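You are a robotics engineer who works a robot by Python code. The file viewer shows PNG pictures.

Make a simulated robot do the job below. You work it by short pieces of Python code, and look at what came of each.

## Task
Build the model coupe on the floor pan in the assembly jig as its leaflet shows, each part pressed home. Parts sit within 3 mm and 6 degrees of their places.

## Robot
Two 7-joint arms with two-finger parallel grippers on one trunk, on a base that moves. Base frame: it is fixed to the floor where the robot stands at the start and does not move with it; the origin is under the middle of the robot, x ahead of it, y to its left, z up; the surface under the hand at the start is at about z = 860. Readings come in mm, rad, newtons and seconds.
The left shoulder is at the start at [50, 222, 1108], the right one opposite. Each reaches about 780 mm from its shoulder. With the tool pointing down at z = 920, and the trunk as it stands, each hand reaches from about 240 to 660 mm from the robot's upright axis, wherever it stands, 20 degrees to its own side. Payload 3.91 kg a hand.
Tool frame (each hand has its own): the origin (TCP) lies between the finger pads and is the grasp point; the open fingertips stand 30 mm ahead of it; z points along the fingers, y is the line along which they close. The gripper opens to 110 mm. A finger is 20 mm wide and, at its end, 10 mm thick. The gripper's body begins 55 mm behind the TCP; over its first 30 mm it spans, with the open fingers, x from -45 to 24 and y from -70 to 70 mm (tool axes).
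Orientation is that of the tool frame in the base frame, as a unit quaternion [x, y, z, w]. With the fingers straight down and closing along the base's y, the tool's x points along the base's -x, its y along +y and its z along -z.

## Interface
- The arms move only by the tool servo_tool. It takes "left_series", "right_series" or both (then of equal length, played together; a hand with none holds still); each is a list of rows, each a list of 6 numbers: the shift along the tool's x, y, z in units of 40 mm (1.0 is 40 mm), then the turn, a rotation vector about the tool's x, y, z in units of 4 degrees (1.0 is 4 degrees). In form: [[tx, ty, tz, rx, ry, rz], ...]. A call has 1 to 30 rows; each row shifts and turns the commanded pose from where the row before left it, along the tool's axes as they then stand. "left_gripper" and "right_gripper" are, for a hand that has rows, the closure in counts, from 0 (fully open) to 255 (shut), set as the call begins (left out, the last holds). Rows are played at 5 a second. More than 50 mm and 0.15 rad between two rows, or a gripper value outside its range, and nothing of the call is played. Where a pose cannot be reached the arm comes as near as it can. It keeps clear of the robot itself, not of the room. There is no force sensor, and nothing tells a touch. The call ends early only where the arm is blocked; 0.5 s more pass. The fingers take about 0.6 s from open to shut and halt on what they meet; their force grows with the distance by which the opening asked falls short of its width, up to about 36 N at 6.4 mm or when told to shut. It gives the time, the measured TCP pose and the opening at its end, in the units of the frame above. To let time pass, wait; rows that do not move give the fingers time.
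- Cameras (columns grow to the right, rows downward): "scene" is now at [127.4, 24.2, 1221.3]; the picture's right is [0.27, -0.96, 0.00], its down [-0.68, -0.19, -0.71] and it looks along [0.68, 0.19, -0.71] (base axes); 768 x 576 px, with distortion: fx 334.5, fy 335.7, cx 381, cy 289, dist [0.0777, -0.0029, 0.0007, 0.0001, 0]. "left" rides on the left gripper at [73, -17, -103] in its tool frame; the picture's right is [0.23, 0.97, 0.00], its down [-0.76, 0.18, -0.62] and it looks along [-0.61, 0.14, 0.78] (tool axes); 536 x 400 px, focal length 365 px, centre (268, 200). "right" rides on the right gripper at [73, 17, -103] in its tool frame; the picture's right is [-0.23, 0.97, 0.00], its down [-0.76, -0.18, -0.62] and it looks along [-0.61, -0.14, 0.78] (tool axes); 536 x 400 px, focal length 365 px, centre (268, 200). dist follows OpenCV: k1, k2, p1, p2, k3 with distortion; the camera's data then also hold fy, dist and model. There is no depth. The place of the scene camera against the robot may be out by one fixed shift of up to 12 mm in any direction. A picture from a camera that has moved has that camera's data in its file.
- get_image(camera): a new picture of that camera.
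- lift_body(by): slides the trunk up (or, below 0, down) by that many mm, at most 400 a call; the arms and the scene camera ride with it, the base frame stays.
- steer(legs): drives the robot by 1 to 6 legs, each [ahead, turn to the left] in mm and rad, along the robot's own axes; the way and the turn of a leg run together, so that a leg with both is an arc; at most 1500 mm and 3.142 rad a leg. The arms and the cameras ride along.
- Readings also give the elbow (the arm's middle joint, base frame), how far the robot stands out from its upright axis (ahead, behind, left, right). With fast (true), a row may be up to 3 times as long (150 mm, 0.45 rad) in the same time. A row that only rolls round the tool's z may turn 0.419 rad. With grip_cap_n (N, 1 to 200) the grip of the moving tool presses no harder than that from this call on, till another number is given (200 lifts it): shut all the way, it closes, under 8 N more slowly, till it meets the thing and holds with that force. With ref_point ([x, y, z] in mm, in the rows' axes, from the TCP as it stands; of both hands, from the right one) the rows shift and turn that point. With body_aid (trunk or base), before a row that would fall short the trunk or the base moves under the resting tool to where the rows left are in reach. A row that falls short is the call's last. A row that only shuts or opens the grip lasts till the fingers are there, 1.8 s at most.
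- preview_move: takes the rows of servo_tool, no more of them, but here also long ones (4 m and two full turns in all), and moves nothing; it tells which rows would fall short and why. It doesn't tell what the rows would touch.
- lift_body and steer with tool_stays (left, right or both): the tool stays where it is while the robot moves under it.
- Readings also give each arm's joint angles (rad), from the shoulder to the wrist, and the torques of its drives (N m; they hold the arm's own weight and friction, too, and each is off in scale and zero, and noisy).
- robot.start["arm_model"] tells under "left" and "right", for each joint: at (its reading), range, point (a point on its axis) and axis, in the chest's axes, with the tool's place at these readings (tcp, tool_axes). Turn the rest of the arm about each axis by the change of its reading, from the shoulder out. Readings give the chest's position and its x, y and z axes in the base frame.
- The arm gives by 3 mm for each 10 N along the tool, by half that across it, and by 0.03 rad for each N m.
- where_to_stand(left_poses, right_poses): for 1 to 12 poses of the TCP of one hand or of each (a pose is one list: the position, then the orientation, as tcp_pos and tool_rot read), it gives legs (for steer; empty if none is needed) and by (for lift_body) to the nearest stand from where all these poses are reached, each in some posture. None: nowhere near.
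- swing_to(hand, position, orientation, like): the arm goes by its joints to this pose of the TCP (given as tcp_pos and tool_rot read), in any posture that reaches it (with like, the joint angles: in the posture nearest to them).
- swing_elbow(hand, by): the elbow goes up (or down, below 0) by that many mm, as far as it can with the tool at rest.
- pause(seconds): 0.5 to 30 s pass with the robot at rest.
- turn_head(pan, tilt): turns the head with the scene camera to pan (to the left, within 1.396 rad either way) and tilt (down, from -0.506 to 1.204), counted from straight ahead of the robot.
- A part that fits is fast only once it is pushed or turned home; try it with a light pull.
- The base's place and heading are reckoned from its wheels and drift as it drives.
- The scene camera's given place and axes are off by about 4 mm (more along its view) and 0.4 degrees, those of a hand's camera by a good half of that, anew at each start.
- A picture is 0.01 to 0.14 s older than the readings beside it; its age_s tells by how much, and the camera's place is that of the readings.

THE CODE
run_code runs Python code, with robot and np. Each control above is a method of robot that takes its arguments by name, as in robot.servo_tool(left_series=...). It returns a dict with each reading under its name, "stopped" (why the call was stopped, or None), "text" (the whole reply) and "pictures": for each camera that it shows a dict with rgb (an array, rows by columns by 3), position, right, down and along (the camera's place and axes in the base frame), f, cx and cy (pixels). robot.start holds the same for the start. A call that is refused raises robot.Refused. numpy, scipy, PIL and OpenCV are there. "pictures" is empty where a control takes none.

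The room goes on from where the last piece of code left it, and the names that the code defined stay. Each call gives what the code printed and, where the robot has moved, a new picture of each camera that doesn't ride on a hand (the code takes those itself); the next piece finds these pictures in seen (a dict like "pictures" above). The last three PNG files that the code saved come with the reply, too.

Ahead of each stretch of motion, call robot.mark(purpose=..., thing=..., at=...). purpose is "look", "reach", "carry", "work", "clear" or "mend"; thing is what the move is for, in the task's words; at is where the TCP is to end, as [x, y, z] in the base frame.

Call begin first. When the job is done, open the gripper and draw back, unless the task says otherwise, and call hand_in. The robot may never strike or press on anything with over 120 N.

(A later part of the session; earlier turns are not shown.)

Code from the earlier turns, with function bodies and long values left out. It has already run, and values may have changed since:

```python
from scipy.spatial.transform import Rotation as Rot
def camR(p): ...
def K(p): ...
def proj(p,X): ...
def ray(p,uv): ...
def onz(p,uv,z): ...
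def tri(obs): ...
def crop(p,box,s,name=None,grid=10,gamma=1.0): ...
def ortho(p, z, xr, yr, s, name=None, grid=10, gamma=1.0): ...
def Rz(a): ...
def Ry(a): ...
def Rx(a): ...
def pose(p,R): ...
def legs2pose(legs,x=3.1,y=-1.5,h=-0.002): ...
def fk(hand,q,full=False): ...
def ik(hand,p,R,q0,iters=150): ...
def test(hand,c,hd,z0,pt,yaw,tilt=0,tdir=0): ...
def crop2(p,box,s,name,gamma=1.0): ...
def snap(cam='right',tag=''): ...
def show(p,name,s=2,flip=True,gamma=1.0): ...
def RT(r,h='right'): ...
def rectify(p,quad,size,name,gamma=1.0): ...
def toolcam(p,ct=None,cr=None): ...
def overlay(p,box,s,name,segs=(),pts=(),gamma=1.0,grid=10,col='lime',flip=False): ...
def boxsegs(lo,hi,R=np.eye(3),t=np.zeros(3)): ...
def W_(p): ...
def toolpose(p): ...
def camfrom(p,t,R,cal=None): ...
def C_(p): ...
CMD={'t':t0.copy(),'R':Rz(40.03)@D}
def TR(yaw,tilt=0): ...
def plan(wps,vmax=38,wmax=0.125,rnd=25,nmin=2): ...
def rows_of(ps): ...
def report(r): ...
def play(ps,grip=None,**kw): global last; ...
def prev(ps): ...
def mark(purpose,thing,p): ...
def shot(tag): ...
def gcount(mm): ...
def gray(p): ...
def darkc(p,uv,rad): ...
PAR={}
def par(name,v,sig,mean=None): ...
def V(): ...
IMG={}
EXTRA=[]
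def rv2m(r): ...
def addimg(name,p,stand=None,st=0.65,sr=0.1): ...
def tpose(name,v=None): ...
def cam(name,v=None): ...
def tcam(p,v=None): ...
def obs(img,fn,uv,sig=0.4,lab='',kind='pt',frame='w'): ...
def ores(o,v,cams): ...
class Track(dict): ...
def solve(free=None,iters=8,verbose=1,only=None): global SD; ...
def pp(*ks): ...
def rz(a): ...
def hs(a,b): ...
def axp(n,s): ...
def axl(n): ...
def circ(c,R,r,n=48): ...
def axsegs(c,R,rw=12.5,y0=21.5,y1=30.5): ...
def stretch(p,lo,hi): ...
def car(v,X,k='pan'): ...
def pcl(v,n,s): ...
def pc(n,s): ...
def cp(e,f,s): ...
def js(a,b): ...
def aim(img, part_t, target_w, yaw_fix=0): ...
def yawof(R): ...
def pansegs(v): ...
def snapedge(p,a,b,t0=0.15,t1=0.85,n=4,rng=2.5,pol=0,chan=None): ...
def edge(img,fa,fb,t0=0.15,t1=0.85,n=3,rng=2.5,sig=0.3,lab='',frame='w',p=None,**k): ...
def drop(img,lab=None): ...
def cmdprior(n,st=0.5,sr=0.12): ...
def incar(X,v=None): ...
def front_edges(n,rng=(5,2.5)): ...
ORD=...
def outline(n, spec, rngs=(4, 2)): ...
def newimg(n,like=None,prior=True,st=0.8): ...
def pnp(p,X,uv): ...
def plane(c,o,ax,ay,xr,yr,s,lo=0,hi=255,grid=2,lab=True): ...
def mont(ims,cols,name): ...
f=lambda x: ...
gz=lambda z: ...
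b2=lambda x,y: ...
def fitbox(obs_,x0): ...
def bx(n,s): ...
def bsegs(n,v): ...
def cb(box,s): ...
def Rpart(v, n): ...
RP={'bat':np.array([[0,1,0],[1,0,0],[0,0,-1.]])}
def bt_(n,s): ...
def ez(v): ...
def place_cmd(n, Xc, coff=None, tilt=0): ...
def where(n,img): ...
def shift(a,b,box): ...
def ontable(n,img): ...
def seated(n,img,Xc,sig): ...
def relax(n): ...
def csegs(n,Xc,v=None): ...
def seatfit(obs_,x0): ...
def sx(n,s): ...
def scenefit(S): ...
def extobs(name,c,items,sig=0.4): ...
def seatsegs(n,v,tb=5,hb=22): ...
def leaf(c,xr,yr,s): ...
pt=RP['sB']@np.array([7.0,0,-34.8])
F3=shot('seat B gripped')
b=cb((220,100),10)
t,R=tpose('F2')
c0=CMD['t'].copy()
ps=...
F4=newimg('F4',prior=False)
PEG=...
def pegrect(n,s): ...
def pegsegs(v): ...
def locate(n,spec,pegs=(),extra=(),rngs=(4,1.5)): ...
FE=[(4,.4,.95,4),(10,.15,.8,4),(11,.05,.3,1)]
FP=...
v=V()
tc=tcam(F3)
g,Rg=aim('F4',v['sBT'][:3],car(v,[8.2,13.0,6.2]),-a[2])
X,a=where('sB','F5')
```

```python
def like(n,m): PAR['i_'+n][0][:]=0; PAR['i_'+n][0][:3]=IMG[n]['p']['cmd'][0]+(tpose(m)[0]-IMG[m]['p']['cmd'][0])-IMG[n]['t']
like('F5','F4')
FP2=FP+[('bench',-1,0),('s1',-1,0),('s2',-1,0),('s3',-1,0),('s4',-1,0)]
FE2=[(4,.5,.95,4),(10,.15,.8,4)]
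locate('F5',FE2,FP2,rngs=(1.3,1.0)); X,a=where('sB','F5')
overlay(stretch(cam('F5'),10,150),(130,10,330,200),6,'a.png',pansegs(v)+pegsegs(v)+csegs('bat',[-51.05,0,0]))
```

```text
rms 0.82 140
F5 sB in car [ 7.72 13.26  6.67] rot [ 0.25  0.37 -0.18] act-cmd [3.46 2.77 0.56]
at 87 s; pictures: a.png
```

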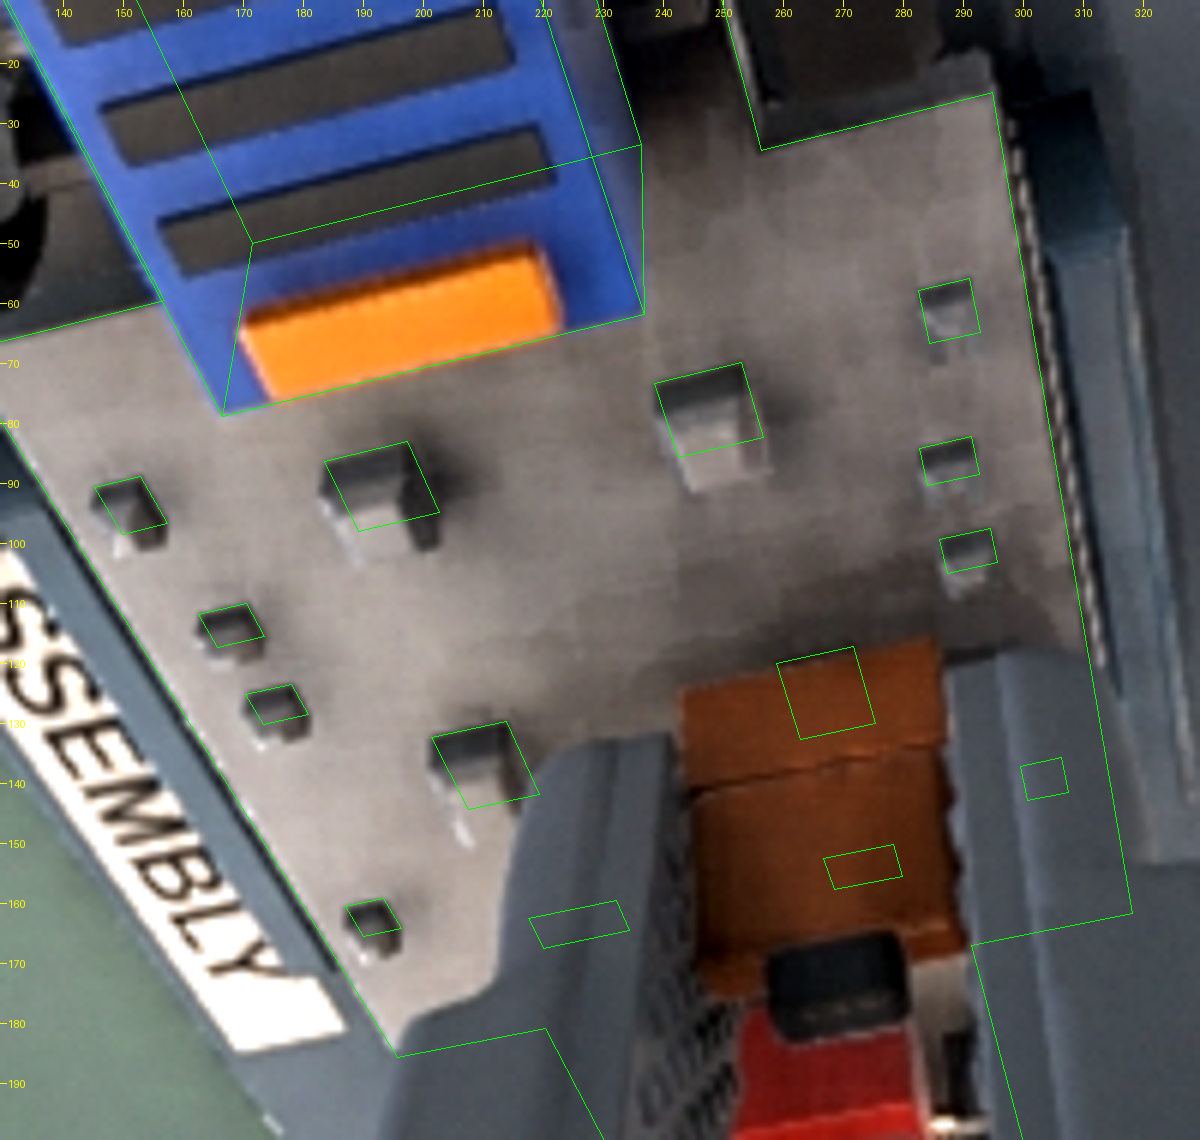

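```python
g,Rg=aim('F5',v['sBT'][:3],car(v,[8.15,13.0,0])); print(g)
fw=rz(v['pan'][3])[:,0]
pz=lambda d:g+[0,0,d]+fw*0.12*max(0,-d)
mark('work','seat: press home',g)
play([(pz(d),Rg) for d in(5.5,4,2.2,0.3,-2,-5,-7.5)])
F6=newimg('F6',prior=False); relax('F6')
def guess(n,m,dcar): 
    t,R=tpose(m); PAR['i_'+n][0][:3]=t+rz(V()['pan'][3])@np.array(dcar,float)-IMG[n]['t']
guess('F6','F5',[0.4,-0.26,-6])
locate('F6',[(10,.15,.8,4)],FP2,rngs=(3,)); locate('F6',FE2,FP2,rngs=(1.5,1.0)); X,a=where('sB','F6')
overlay(stretch(cam('F6'),10,150),(130,10,330,200),6,'a.png',pansegs(v)+pegsegs(v)+csegs('bat',[-51.05,0,0])+csegs('sB',[8.1,13,0]))
```

```text
[534.30486173 -30.559656   915.25558789]
cmd [534.3  -31.46 907.76] meas-cmd [1.6  2.13 9.84] rot err deg [-0.01 -0.17 -0.13] gap 17.7 stopped None clock 88.7
  q [1.621, 0.963, -1.644, 2.211, -1.471, 1.773, 0.387] tau [1.6, -1.12, 0.64, 1.81, -0.26, -1.03, -0.13] elbow [ 625. -252. 1113.] chest z 1104.6
rms 0.83 136
rms 0.83 140
F6 sB in car [ 7.75 13.24  0.74] rot [ 0.48  0.24 -0.08] act-cmd [3.56 4.15 8.78]
at 89 s; pictures: scene, a.png
```

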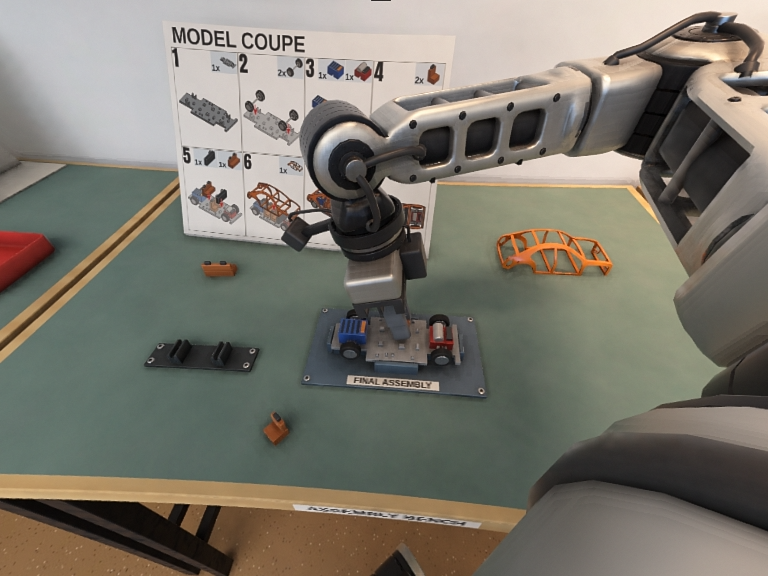

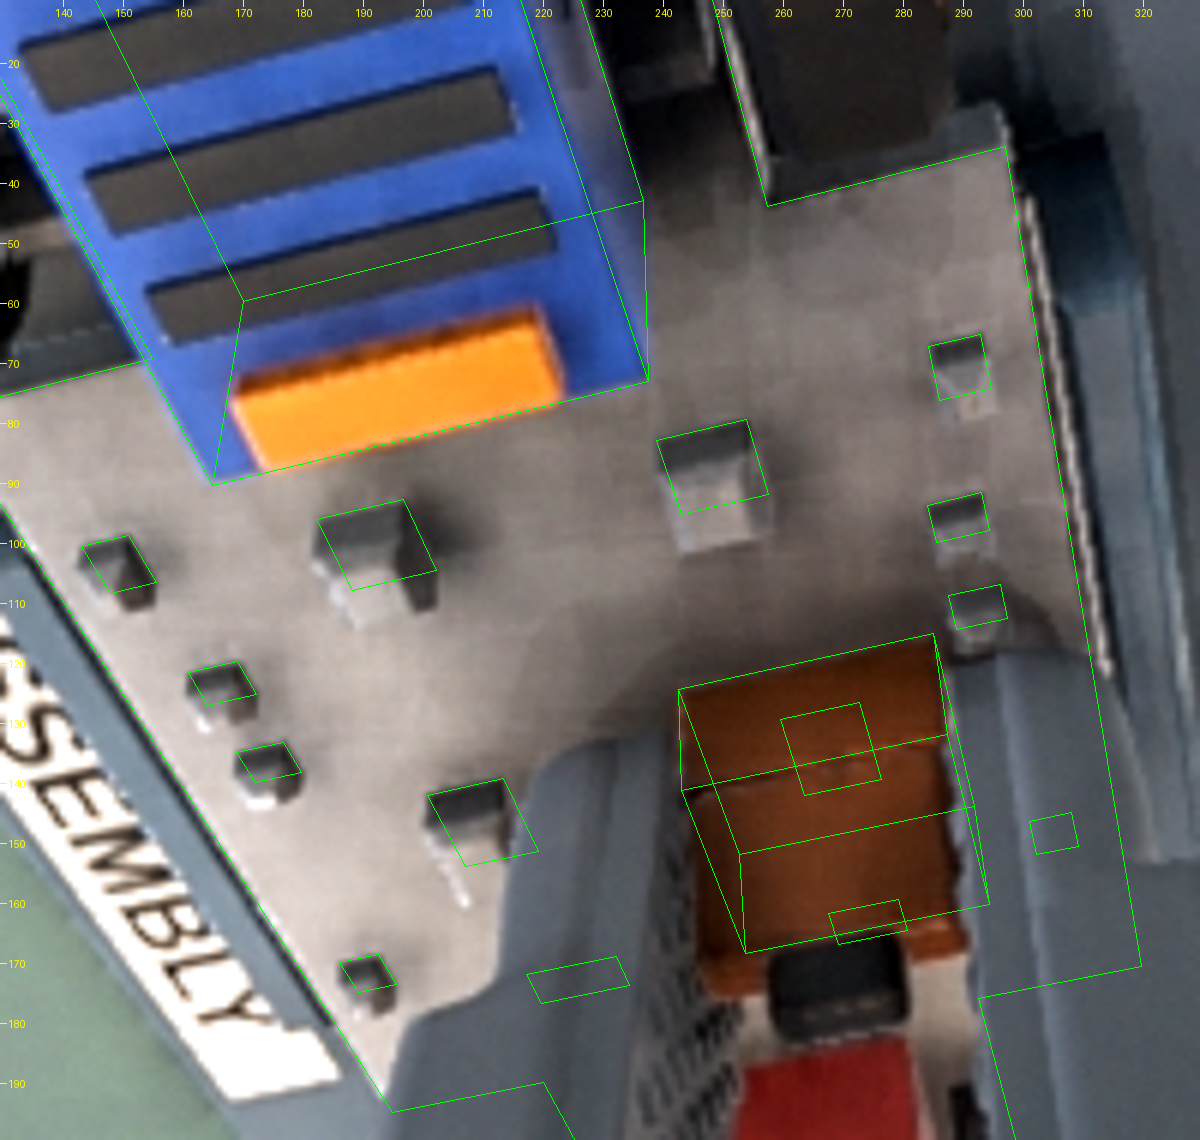

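```python
mark('work','seat: light pull',g+[0,0,1])
play([(pz(d),Rg) for d in(-4,-0.5,1.4,2.4)])
F7=shot('seat B pull')
print('peg',shift(F6,F7,(234,74,264,106)),'peg2',shift(F6,F7,(176,88,208,118)),'bat',shift(F6,F7,(160,50,230,92)),'seat',shift(F6,F7,(252,130,284,178)),'screw',shift(F6,F7,(345,195,375,225)),'label',shift(F6,F7,(140,165,180,198)))
mont([crop(stretch(p,10,150),(110,40,400,240),3.5) for p in(F6,F7)],1,'b.png')
```

```text
cmd [534.3  -30.56 917.66] meas-cmd [1.69 0.12 2.04] rot err deg [-0.01 -0.17 -0.13] gap 17.7 stopped None clock 89.8
  q [1.625, 0.963, -1.639, 2.217, -1.466, 1.777, 0.393] tau [7.15, -0.33, 7.31, 2.41, 0.41, -0.01, -0.17] elbow [ 622. -254. 1112.] chest z 1104.2
peg [-0.16 -0.04] peg2 [-0.05 -0.22] bat [-0.61 -0.01] seat [0. 0.] screw [-0.49 -1.62] label [ 0.08 -1.83]
at 90 s; pictures: scene, b.png
```

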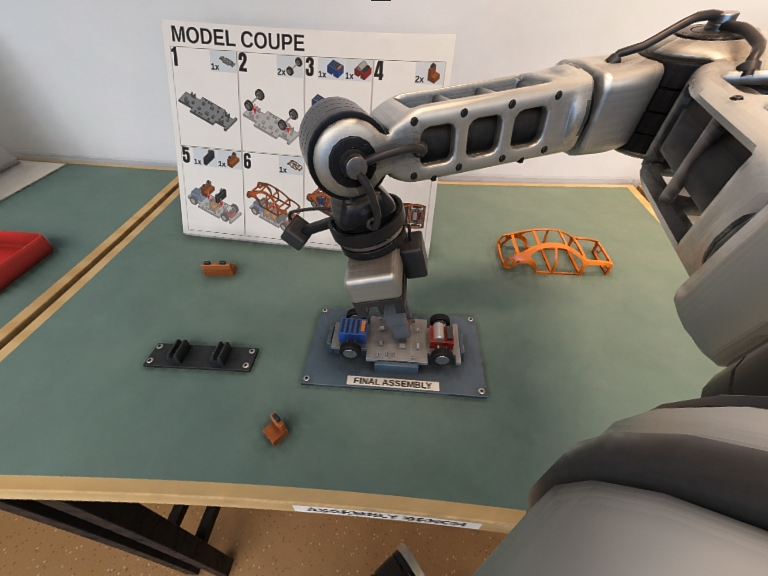

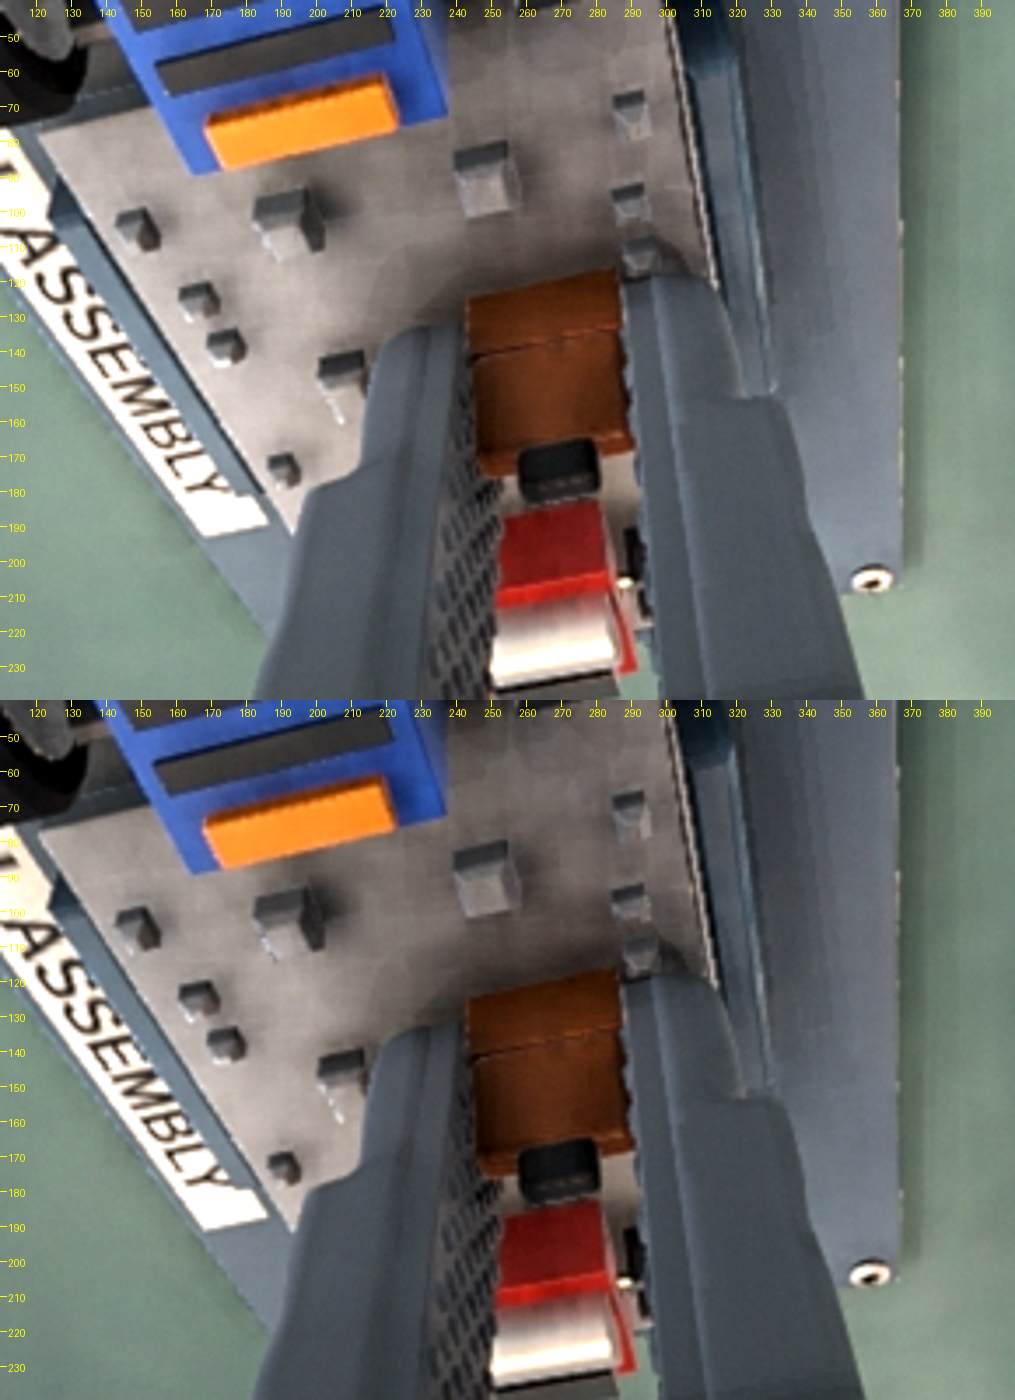

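```python
mark('clear','seat',g+[0,12,45])
play([(pz(d),Rg) for d in(1,0.2)])
play([(CMD['t'],Rg)],grip=gcount(23.5))
F8=shot('seat B let go')
v=V(); ya=v['sA'][2]-270
gs=np.r_[v['sA'][:2],v['zt']]+rz(v['sA'][2])@[-5.9,0,41]-np.array([1.5,0.6,0.3])
gh=gs+[0,0,42]; print(gs,ya)
c0=CMD['t'].copy()
ps=plan([(c0-42*Rg[:,2],Rg),(gh+[8,-8,10],TR(ya)),(gh,TR(ya))],rnd=14)
prev(ps)
mark('reach','seat',gs)
play(ps)
G1=newimg('G1')
show(G1,'r.png',2.4,gamma=0.8)
overlay(cam('G1'),(220,55,300,140),12,'a.png',seatsegs('sA',v,5,24),gamma=0.8)
```

```text
cmd [534.3  -30.56 915.46] meas-cmd [2.21 0.88 2.74] rot err deg [ 0.08 -0.11 -0.14] gap 17.7 stopped None clock 90.4
  q [1.621, 0.965, -1.641, 2.217, -1.47, 1.775, 0.391] tau [5.88, -0.83, 6.03, 1.83, 0.2, -0.14, -0.23] elbow [ 622. -254. 1112.] chest z 1104.4
cmd [534.3  -30.56 915.46] meas-cmd [ 1.62 -0.6   2.94] rot err deg [ 0.08 -0.11 -0.14] gap 23.3 stopped None clock 91.2
  q [1.621, 0.963, -1.641, 2.218, -1.468, 1.773, 0.393] tau [6.68, -0.08, 7.39, 1.28, -0.12, 0.09, -0.16] elbow [ 623. -253. 1113.] chest z 1104.3
[415.49704065  83.19706545 900.37724189] -127.62886634750822
10 rows: every row is in reach
cmd [415.5   83.2  942.38] meas-cmd [1.44 0.61 1.42] rot err deg [-0.08 -0.14  0.28] gap 23.3 stopped None clock 93.7
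  q [1.702, 0.51, -1.59, 2.227, -1.456, 1.539, 1.497] tau [7.38, -0.17, 7.77, 0.98, -0.19, -0.04, -0.29] elbow [ 617. -121. 1142.] chest z 1106.4
at 94 s; pictures: scene, r.png, a.png
```

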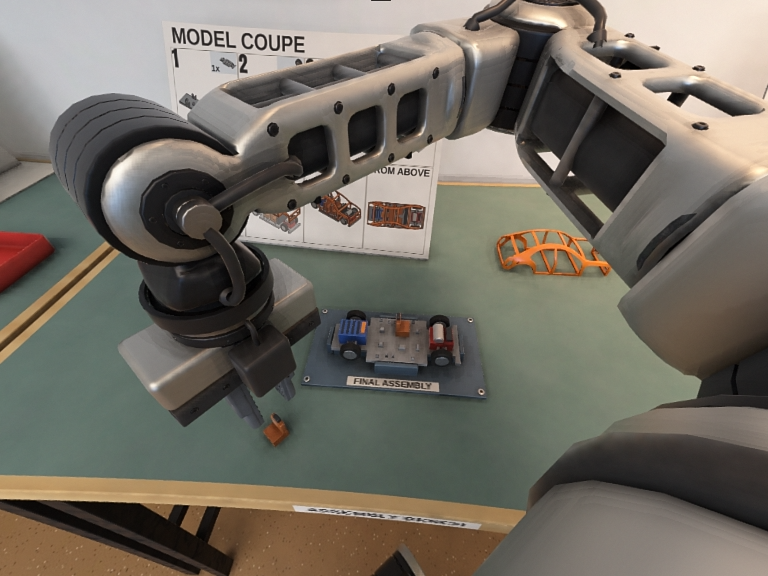

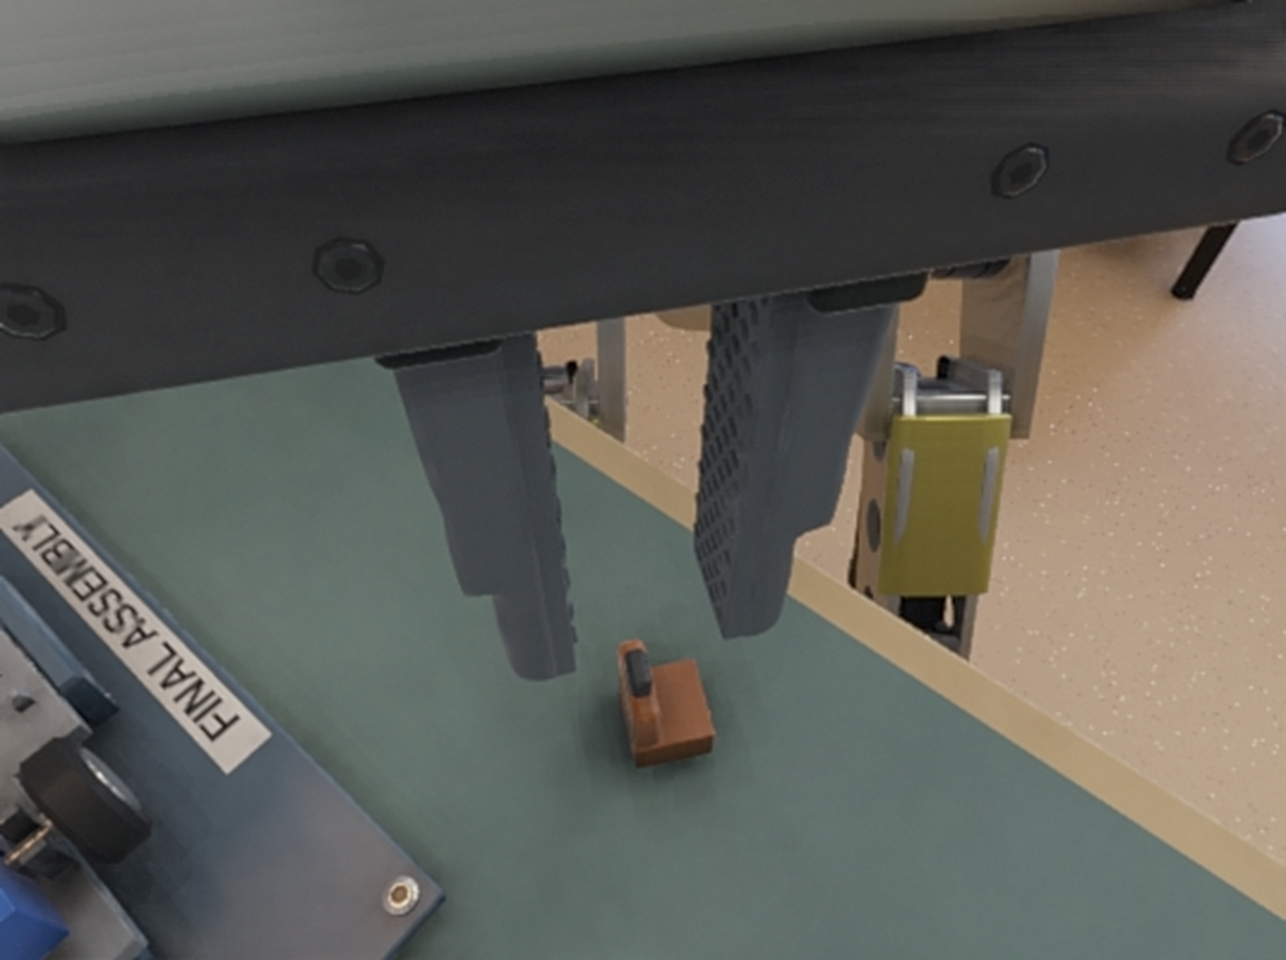

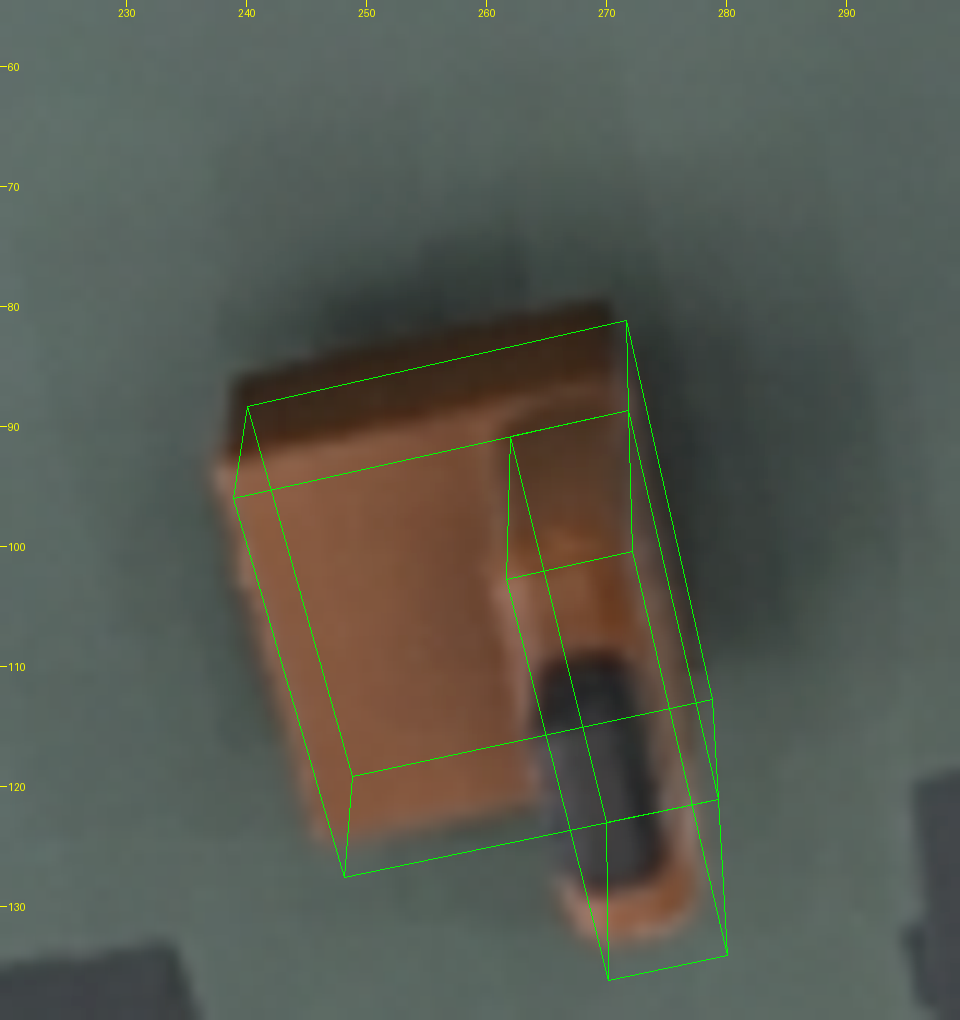

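```python
for n in('F4','F5','F6'): drop(n)
b=cb((220,55),12)
for s_,xy in [((1,-1,0),(231,377)),((-1,-1,0),(612,295)),((1,-1,1),(213,468)),((1,1,1),(322,846)),((-1,-1,1),(615,380))]: obs('G1',sx('sA',s_),b(*xy),0.4,'sA')
solve(); pp('sA','sBd','zt','i_G1')
v=V(); RP['sA']=(rz(270)@TR(0)).T@np.eye(3)
RP['sA']=TR(-270).T
pt=RP['sA']@np.array([5.9,0,-41.0]); print(pt)
dy=(v['sA'][2]-270-yawof(tpose('G1')[1])+180)%360-180
g,Rg=aim('G1',pt,[v['sA'][0],v['sA'][1],v['zt'][0]],dy); print(g,dy)
mark('reach','seat',g)
play(plan([(g+[0,0,24],Rg),(g,Rg)],vmax=18,rnd=8))
G2=newimg('G2',like='G1')
play([(CMD['t'],CMD['R'])],grip=255)
G3=shot('seat A gripped')
overlay(cam('G2'),(210,90,310,195),9,'a.png',seatsegs('sA',v,5,24),gamma=0.8)
crop(G3,(210,90,310,195),10,'b.png',gamma=0.7)
```

```text
rms 0.67 536
  res H18 e10 [-0.2 -0.2  1.3]
  res B5 e10 [-1.2 -0.  -0.  -0. ]
sA [412.32  87.33 142.04] +- [0.28 0.3  0.34]
sBd [16.94 17.85  9.86] +- [0.13 0.09 0.13]
zt [859.67] +- [0.61]
i_G1 [-0.32 -1.36  0.72  0.02  0.04 -0.03] +- [0.32 0.35 0.43 0.08 0.08 0.08]
[ 1.31006317e-15 -5.90000000e+00  4.10000000e+01]
[414.92213825  82.19754175 901.1006522 ] -0.48942540081424113
cmd [414.92  82.2  901.1 ] meas-cmd [2.  1.3 1.6] rot err deg [ 0.06 -0.22  0.29] gap 23.3 stopped None clock 95.1
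  q [1.62, 0.506, -1.67, 2.232, -1.585, 1.487, 1.517] tau [7.42, -0.32, 7.13, 1.53, -0.26, -0.12, -0.19] elbow [ 618. -120. 1117.] chest z 1106.4
cmd [414.92  82.2  901.1 ] meas-cmd [1.9  1.33 1.6 ] rot err deg [ 0.06 -0.22  0.29] gap 4.1 stopped None clock 95.7
  q [1.62, 0.506, -1.67, 2.232, -1.585, 1.487, 1.517] tau [7.43, -0.07, 7.21, 1.3, -0.23, -0.01, -0.27] elbow [ 618. -120. 1117.] chest z 1106.4
at 96 s; pictures: scene, a.png, b.png
```

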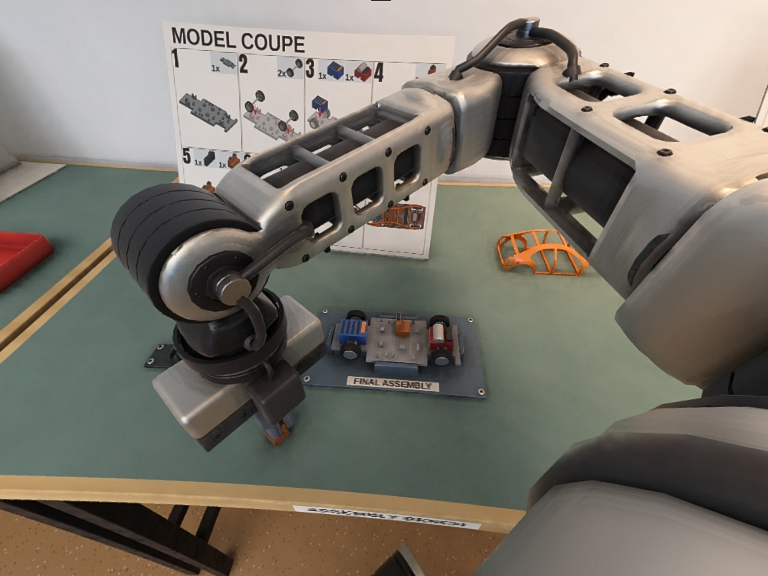

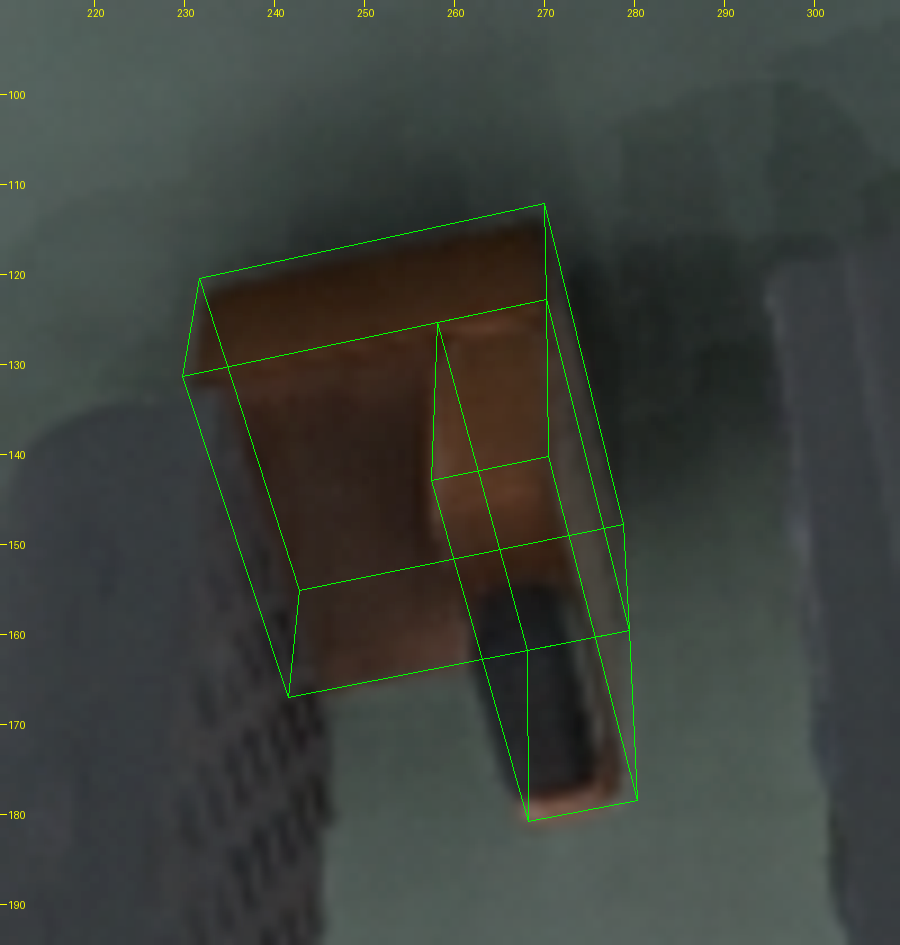

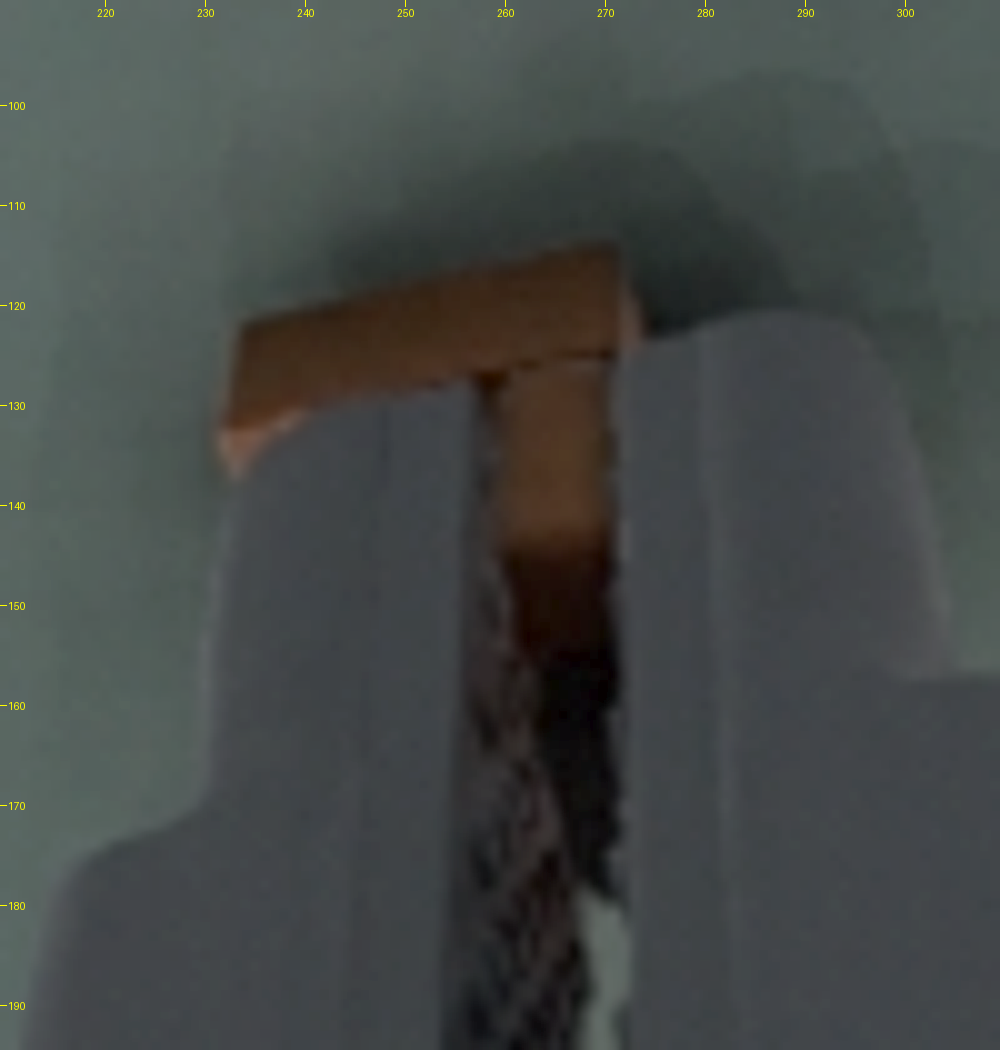

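```python
b=cb((210,90),9)
for s_,xy in [((1,-1,0),(203,290)),((-1,-1,0),(543,220)),((1,-1,1),(190,386)),((-1,-1,1),(546,316))]: obs('G2',sx('sA',s_),b(*xy),0.45,'sA')
PAR['sAd']=PAR['sBd']
par('sAT',np.r_[pt,0,0,0],np.array([3,1.5,3,0.7,0.5,0.5]))
del PAR['sAd']
def st_(n,s): return lambda v: v[n+'T'][:3]+Rpart(v,n)@(np.array(s)*v['sBd']*[.5,.5,1])
b=cb((210,90),10)
for s_,xy in [((1,-1,0),(238,322)),((-1,-1,0),(617,238)),((1,-1,1),(216,432)),((-1,-1,1),(620,349))]: obs('G3',st_('sA',s_),b(*xy),0.35,'sA',frame='t')
ontable('sA','G2')
solve(); pp('sAT','sBd','sA','zt','pan')
t,R=tpose('G2'); v=V(); print('before closing',R.T@(np.r_[v['sA'][:2],v['zt']]-t))
g,Rg=place_cmd('sA',[8.1,-13,11],coff=np.array([2.0,1.2,0.5])); print(g,yawof(Rg)); Rg=TR(yawof(Rg))
c0=CMD['t'].copy()
ps=plan([(c0+[0,0,25],CMD['R']),(c0+[15,-12,62],TR(-108)),((g[0]-3,g[1]+3,963),TR(-3)),(g,Rg)],rnd=12,wmax=0.14)
prev(ps)
mark('carry','seat',g-[0,0,11])
play(ps)
G4=newimg('G4',prior=False); relax('G4')
show(G4,'r.png',2.4,gamma=0.8)
def csegs(n,Xc,v=None):
    v=v or V(); d=v[('sB' if n=='sA' else n)+'d']; return boxsegs(d*[-.5,-.5,0],d*[.5,.5,1],rz(v['pan'][3]),car(v,Xc))
def built(v): return csegs('bat',[-51.05,0,0])+csegs('eng',[53.95,0,0])+csegs('sB',[8.1,13,0])
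overlay(stretch(cam('G4'),0,150),(90,20,450,250),4.2,'a.png',pansegs(v)+pegsegs(v)+built(v),grid=20)
```

```text
rms 0.67 559
  res H18 e10 [-0.2 -0.2  1.3]
  res B5 e10 [-1.2 -0.  -0.  -0. ]
sAT [-7.900e-01 -5.520e+00  4.124e+01 -1.700e-01  7.000e-02 -1.000e-02] +- [0.27 0.2  0.71 0.51 0.44 0.38]
sBd [16.86 17.84  9.87] +- [0.09 0.09 0.12]
sA [412.3   87.19 141.92] +- [0.26 0.27 0.31]
zt [859.73] +- [0.6]
pan [525.   -27.43 881.08 -90.15] +- [0.23 0.24 0.67 0.09]
before closing [-0.74856092 -6.02674976 41.24902549]
[509.15801553 -31.05715047 932.80482136] -0.2716424753481138
19 rows: every row is in reach
cmd [509.16 -31.06 932.8 ] meas-cmd [1.66 0.14 3.  ] rot err deg [-0.09  0.13  0.12] gap 4.2 stopped None clock 100.0
  q [1.524, 1.119, -1.464, 2.417, -1.536, 1.628, -1.138] tau [5.42, 0.02, 7.01, 1.33, -0.13, -0.06, -0.15] elbow [ 611. -300. 1106.] chest z 1113.2
at 100 s; pictures: scene, r.png, a.png
```

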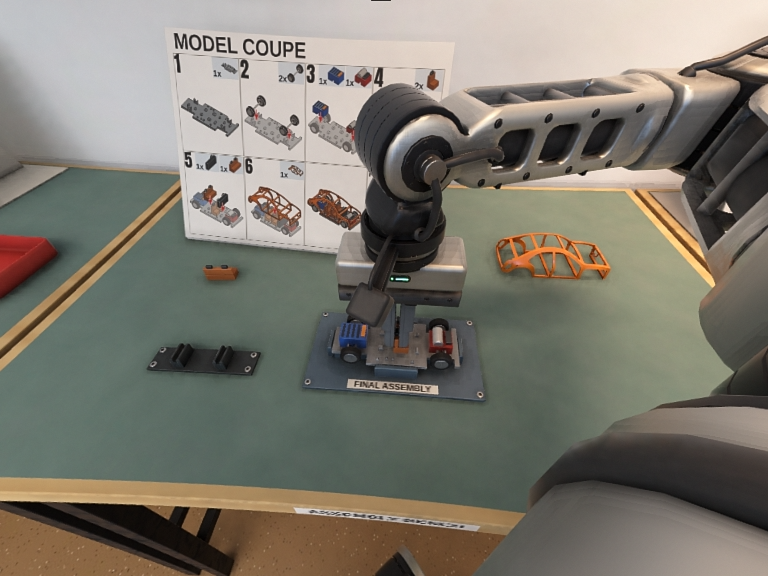

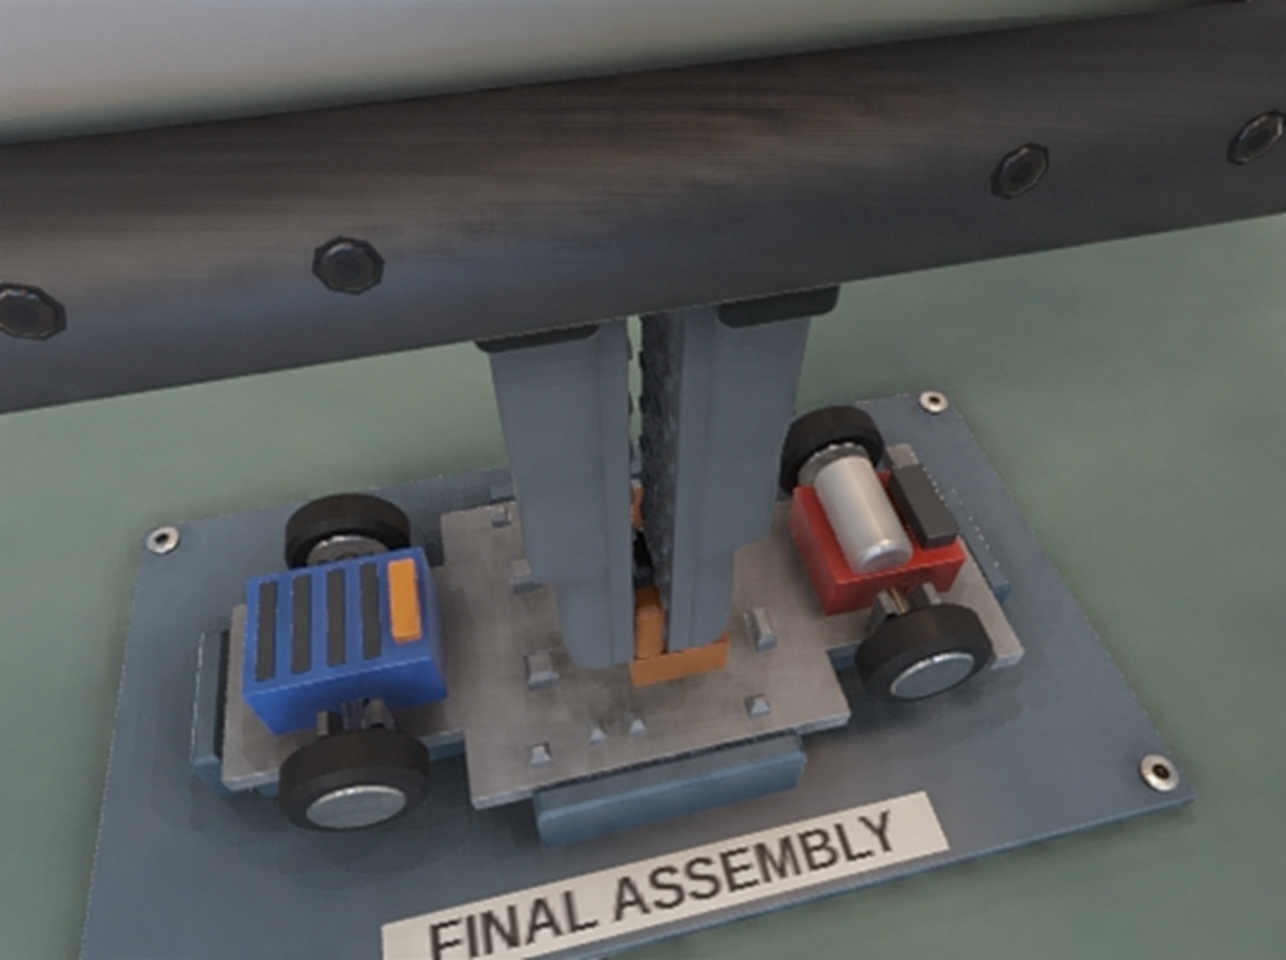

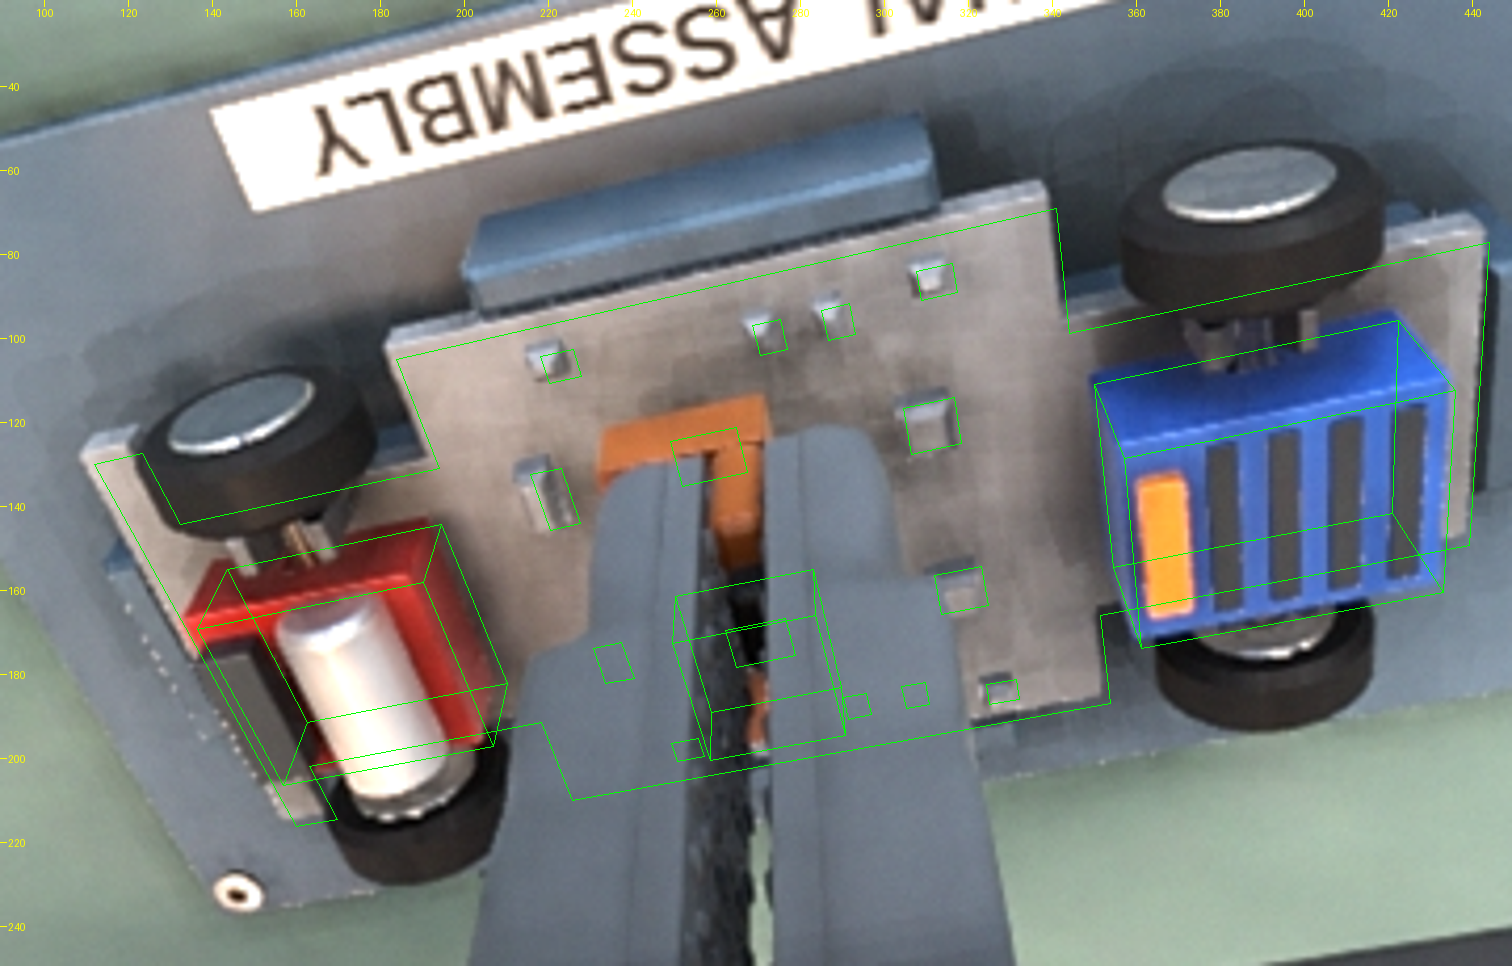

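```python
b=cb((90,20),4.2)
bd=v['batd']; ed=v['engd']
def B_(s): return np.array([-51.05,0,0])+np.array(s)*bd*[.5,.5,1]
def E_(s): return np.array([53.95,0,0])+np.array(s)*ed*[.5,.5,1]
def seed(n,items):
    drop(n,'seed')
    for X_,uv in items: obs(n,lambda v,X_=X_:car(v,X_),uv,0.7,'seed')
    solve(free=['i_'+n],only=[n],iters=4); drop(n,'seed')
seed('G4',[(pcl(v,'fo',-1),b(384,347)),(pcl(v,'ro',-1),b(1048,196)),(pcl(v,'ro',1),b(1104,696)),(pcl(v,'bf',-1),b(80,453)),(pcl(v,'r',-1),b(1485,232))])
GE=[(4,.86,.98,2),(5,.1,.9,2),(7,.15,.95,4),(9,.15,.9,2),(15,.03,.4,3)]
GX=[(B_((1,1,1)),B_((-1,1,1)),.05,.2,1),(B_((1,-1,0)),B_((1,1,0)),.2,.7,2),(E_((-1,-1,0)),E_((-1,1,0)),.2,.8,2),(E_((-1,-1,0)),E_((1,-1,0)),.05,.3,1),(B_((1,-1,0)),B_((-1,-1,0)),.05,.25,1),(B_((1,-1,0)),B_((-1,-1,0)),.8,.95,1)]
locate('G4',GE,(),GX,rngs=(1.5,1.0)); X,a=where('sA','G4')
overlay(stretch(cam('G4'),0,150),(100,50,450,230),4.4,'a.png',pansegs(v)+pegsegs(v)+built(v),grid=20)
print(shift(G3,G4,(236,118,274,150)))
overlay(stretch(tcam(G4),0,150),(215,100,295,160),10,'b.png',boxsegs(v['sBd']*[-.5,-.5,0],v['sBd']*[.5,.5,1],Rpart(v,'sA'),v['sAT'][:3]))
```

```text
rms 0.84 140
rms 0.89 151
  res G4 ex [-1.  -0.3]
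G4 sA in car [  6.95 -13.75  11.13] rot [-0.12  0.07 -0.12] act-cmd [1.35 2.31 0.64]
[0.27 3.16]
at 100 s; pictures: a.png, b.png
```

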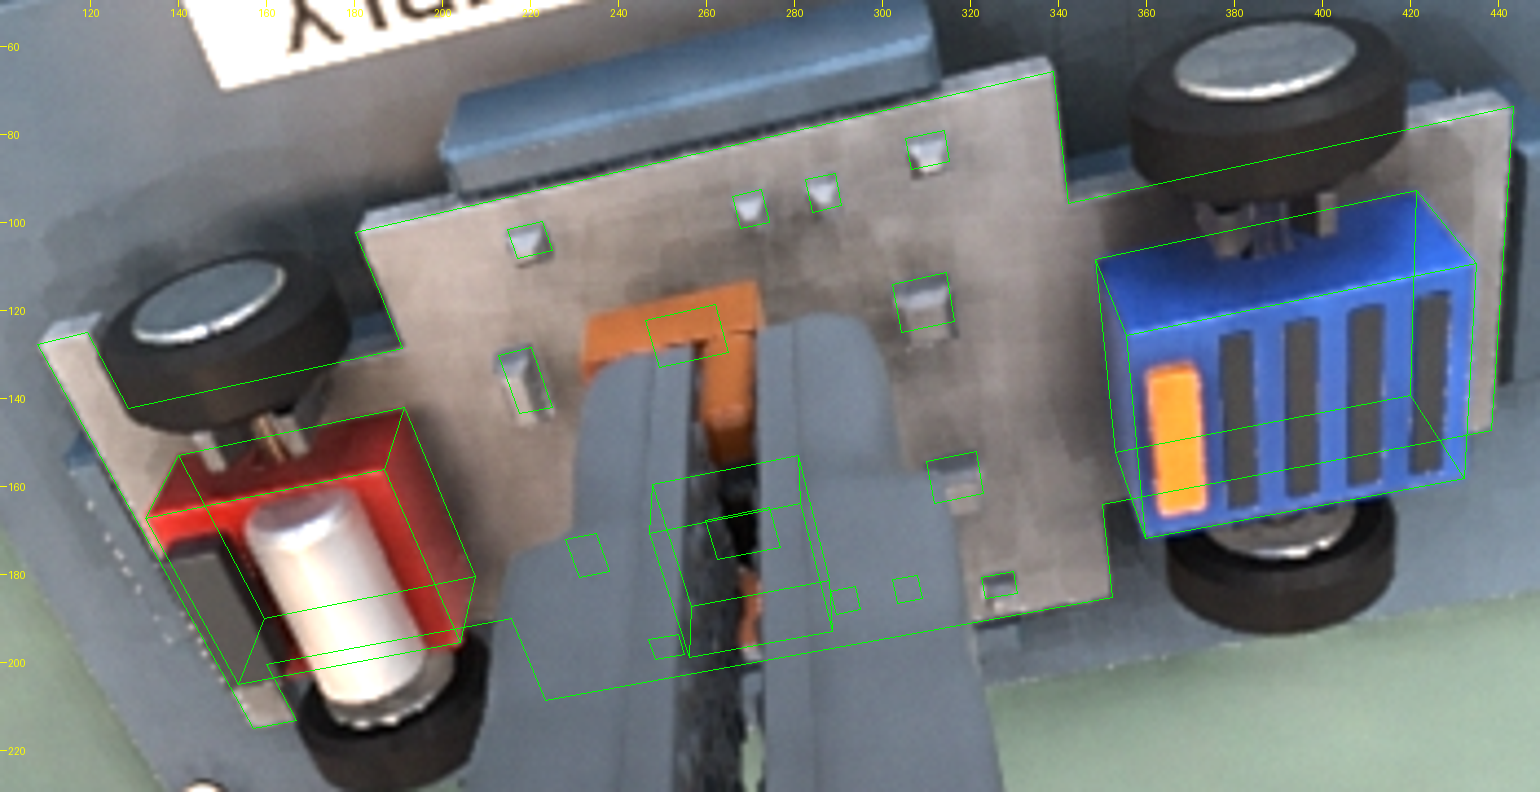

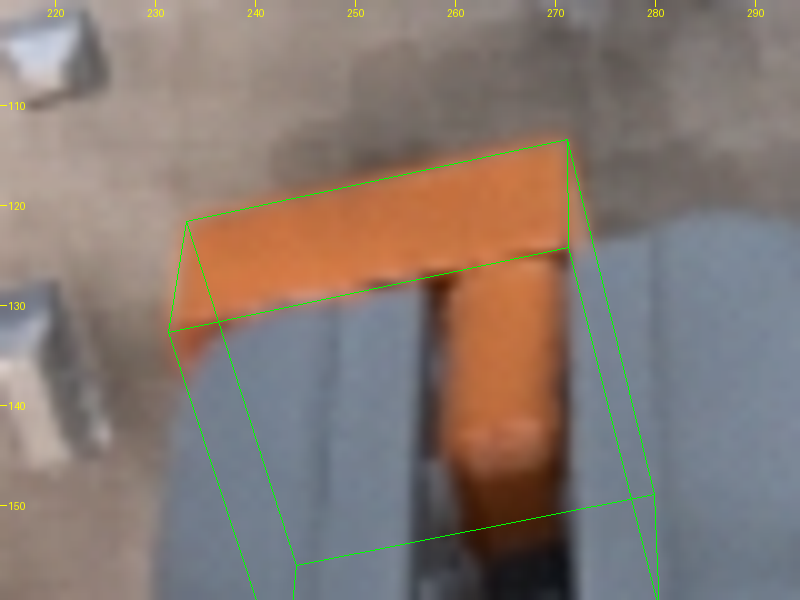

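```python
g,Rg=aim('G4',v['sAT'][:3],car(v,[8.1,-13.15,0])); print(g)
mark('work','seat: press home',g)
play([(g+[0,0,d],Rg) for d in(8.5,6.3,4.5,2.5,0.5,-2,-5,-7.5)])
G5=newimg('G5',prior=False); relax('G5'); guess('G5','G4',[1.15,0.6,-10.7])
locate('G5',GE,(),GX,rngs=(3.5,1.5,1.0)); X,a=where('sA','G5')
overlay(stretch(cam('G5'),0,150),(90,50,460,240),4.2,'a.png',pansegs(v)+pegsegs(v)+built(v)+csegs('sA',[8.1,-13,0]),grid=20)
```

```text
[509.75950794 -32.20957225 921.67321624]
cmd [509.76 -32.21 914.17] meas-cmd [2.04 1.33 9.63] rot err deg [-0.02 -0.11 -0.12] gap 4.2 stopped None clock 101.8
  q [1.492, 1.124, -1.482, 2.416, -1.581, 1.611, -1.145] tau [1.05, -0.72, 0.77, 1.02, -0.49, -0.55, -0.21] elbow [ 612. -301. 1103.] chest z 1112.7
rms 0.94 151
  res G5 ex [-1. -1.]
G5 sA in car [  7.85 -13.12   0.48] rot [ 0.04  0.04 -0.32] act-cmd [1.28 2.58 8.61]
at 102 s; pictures: scene, a.png
```

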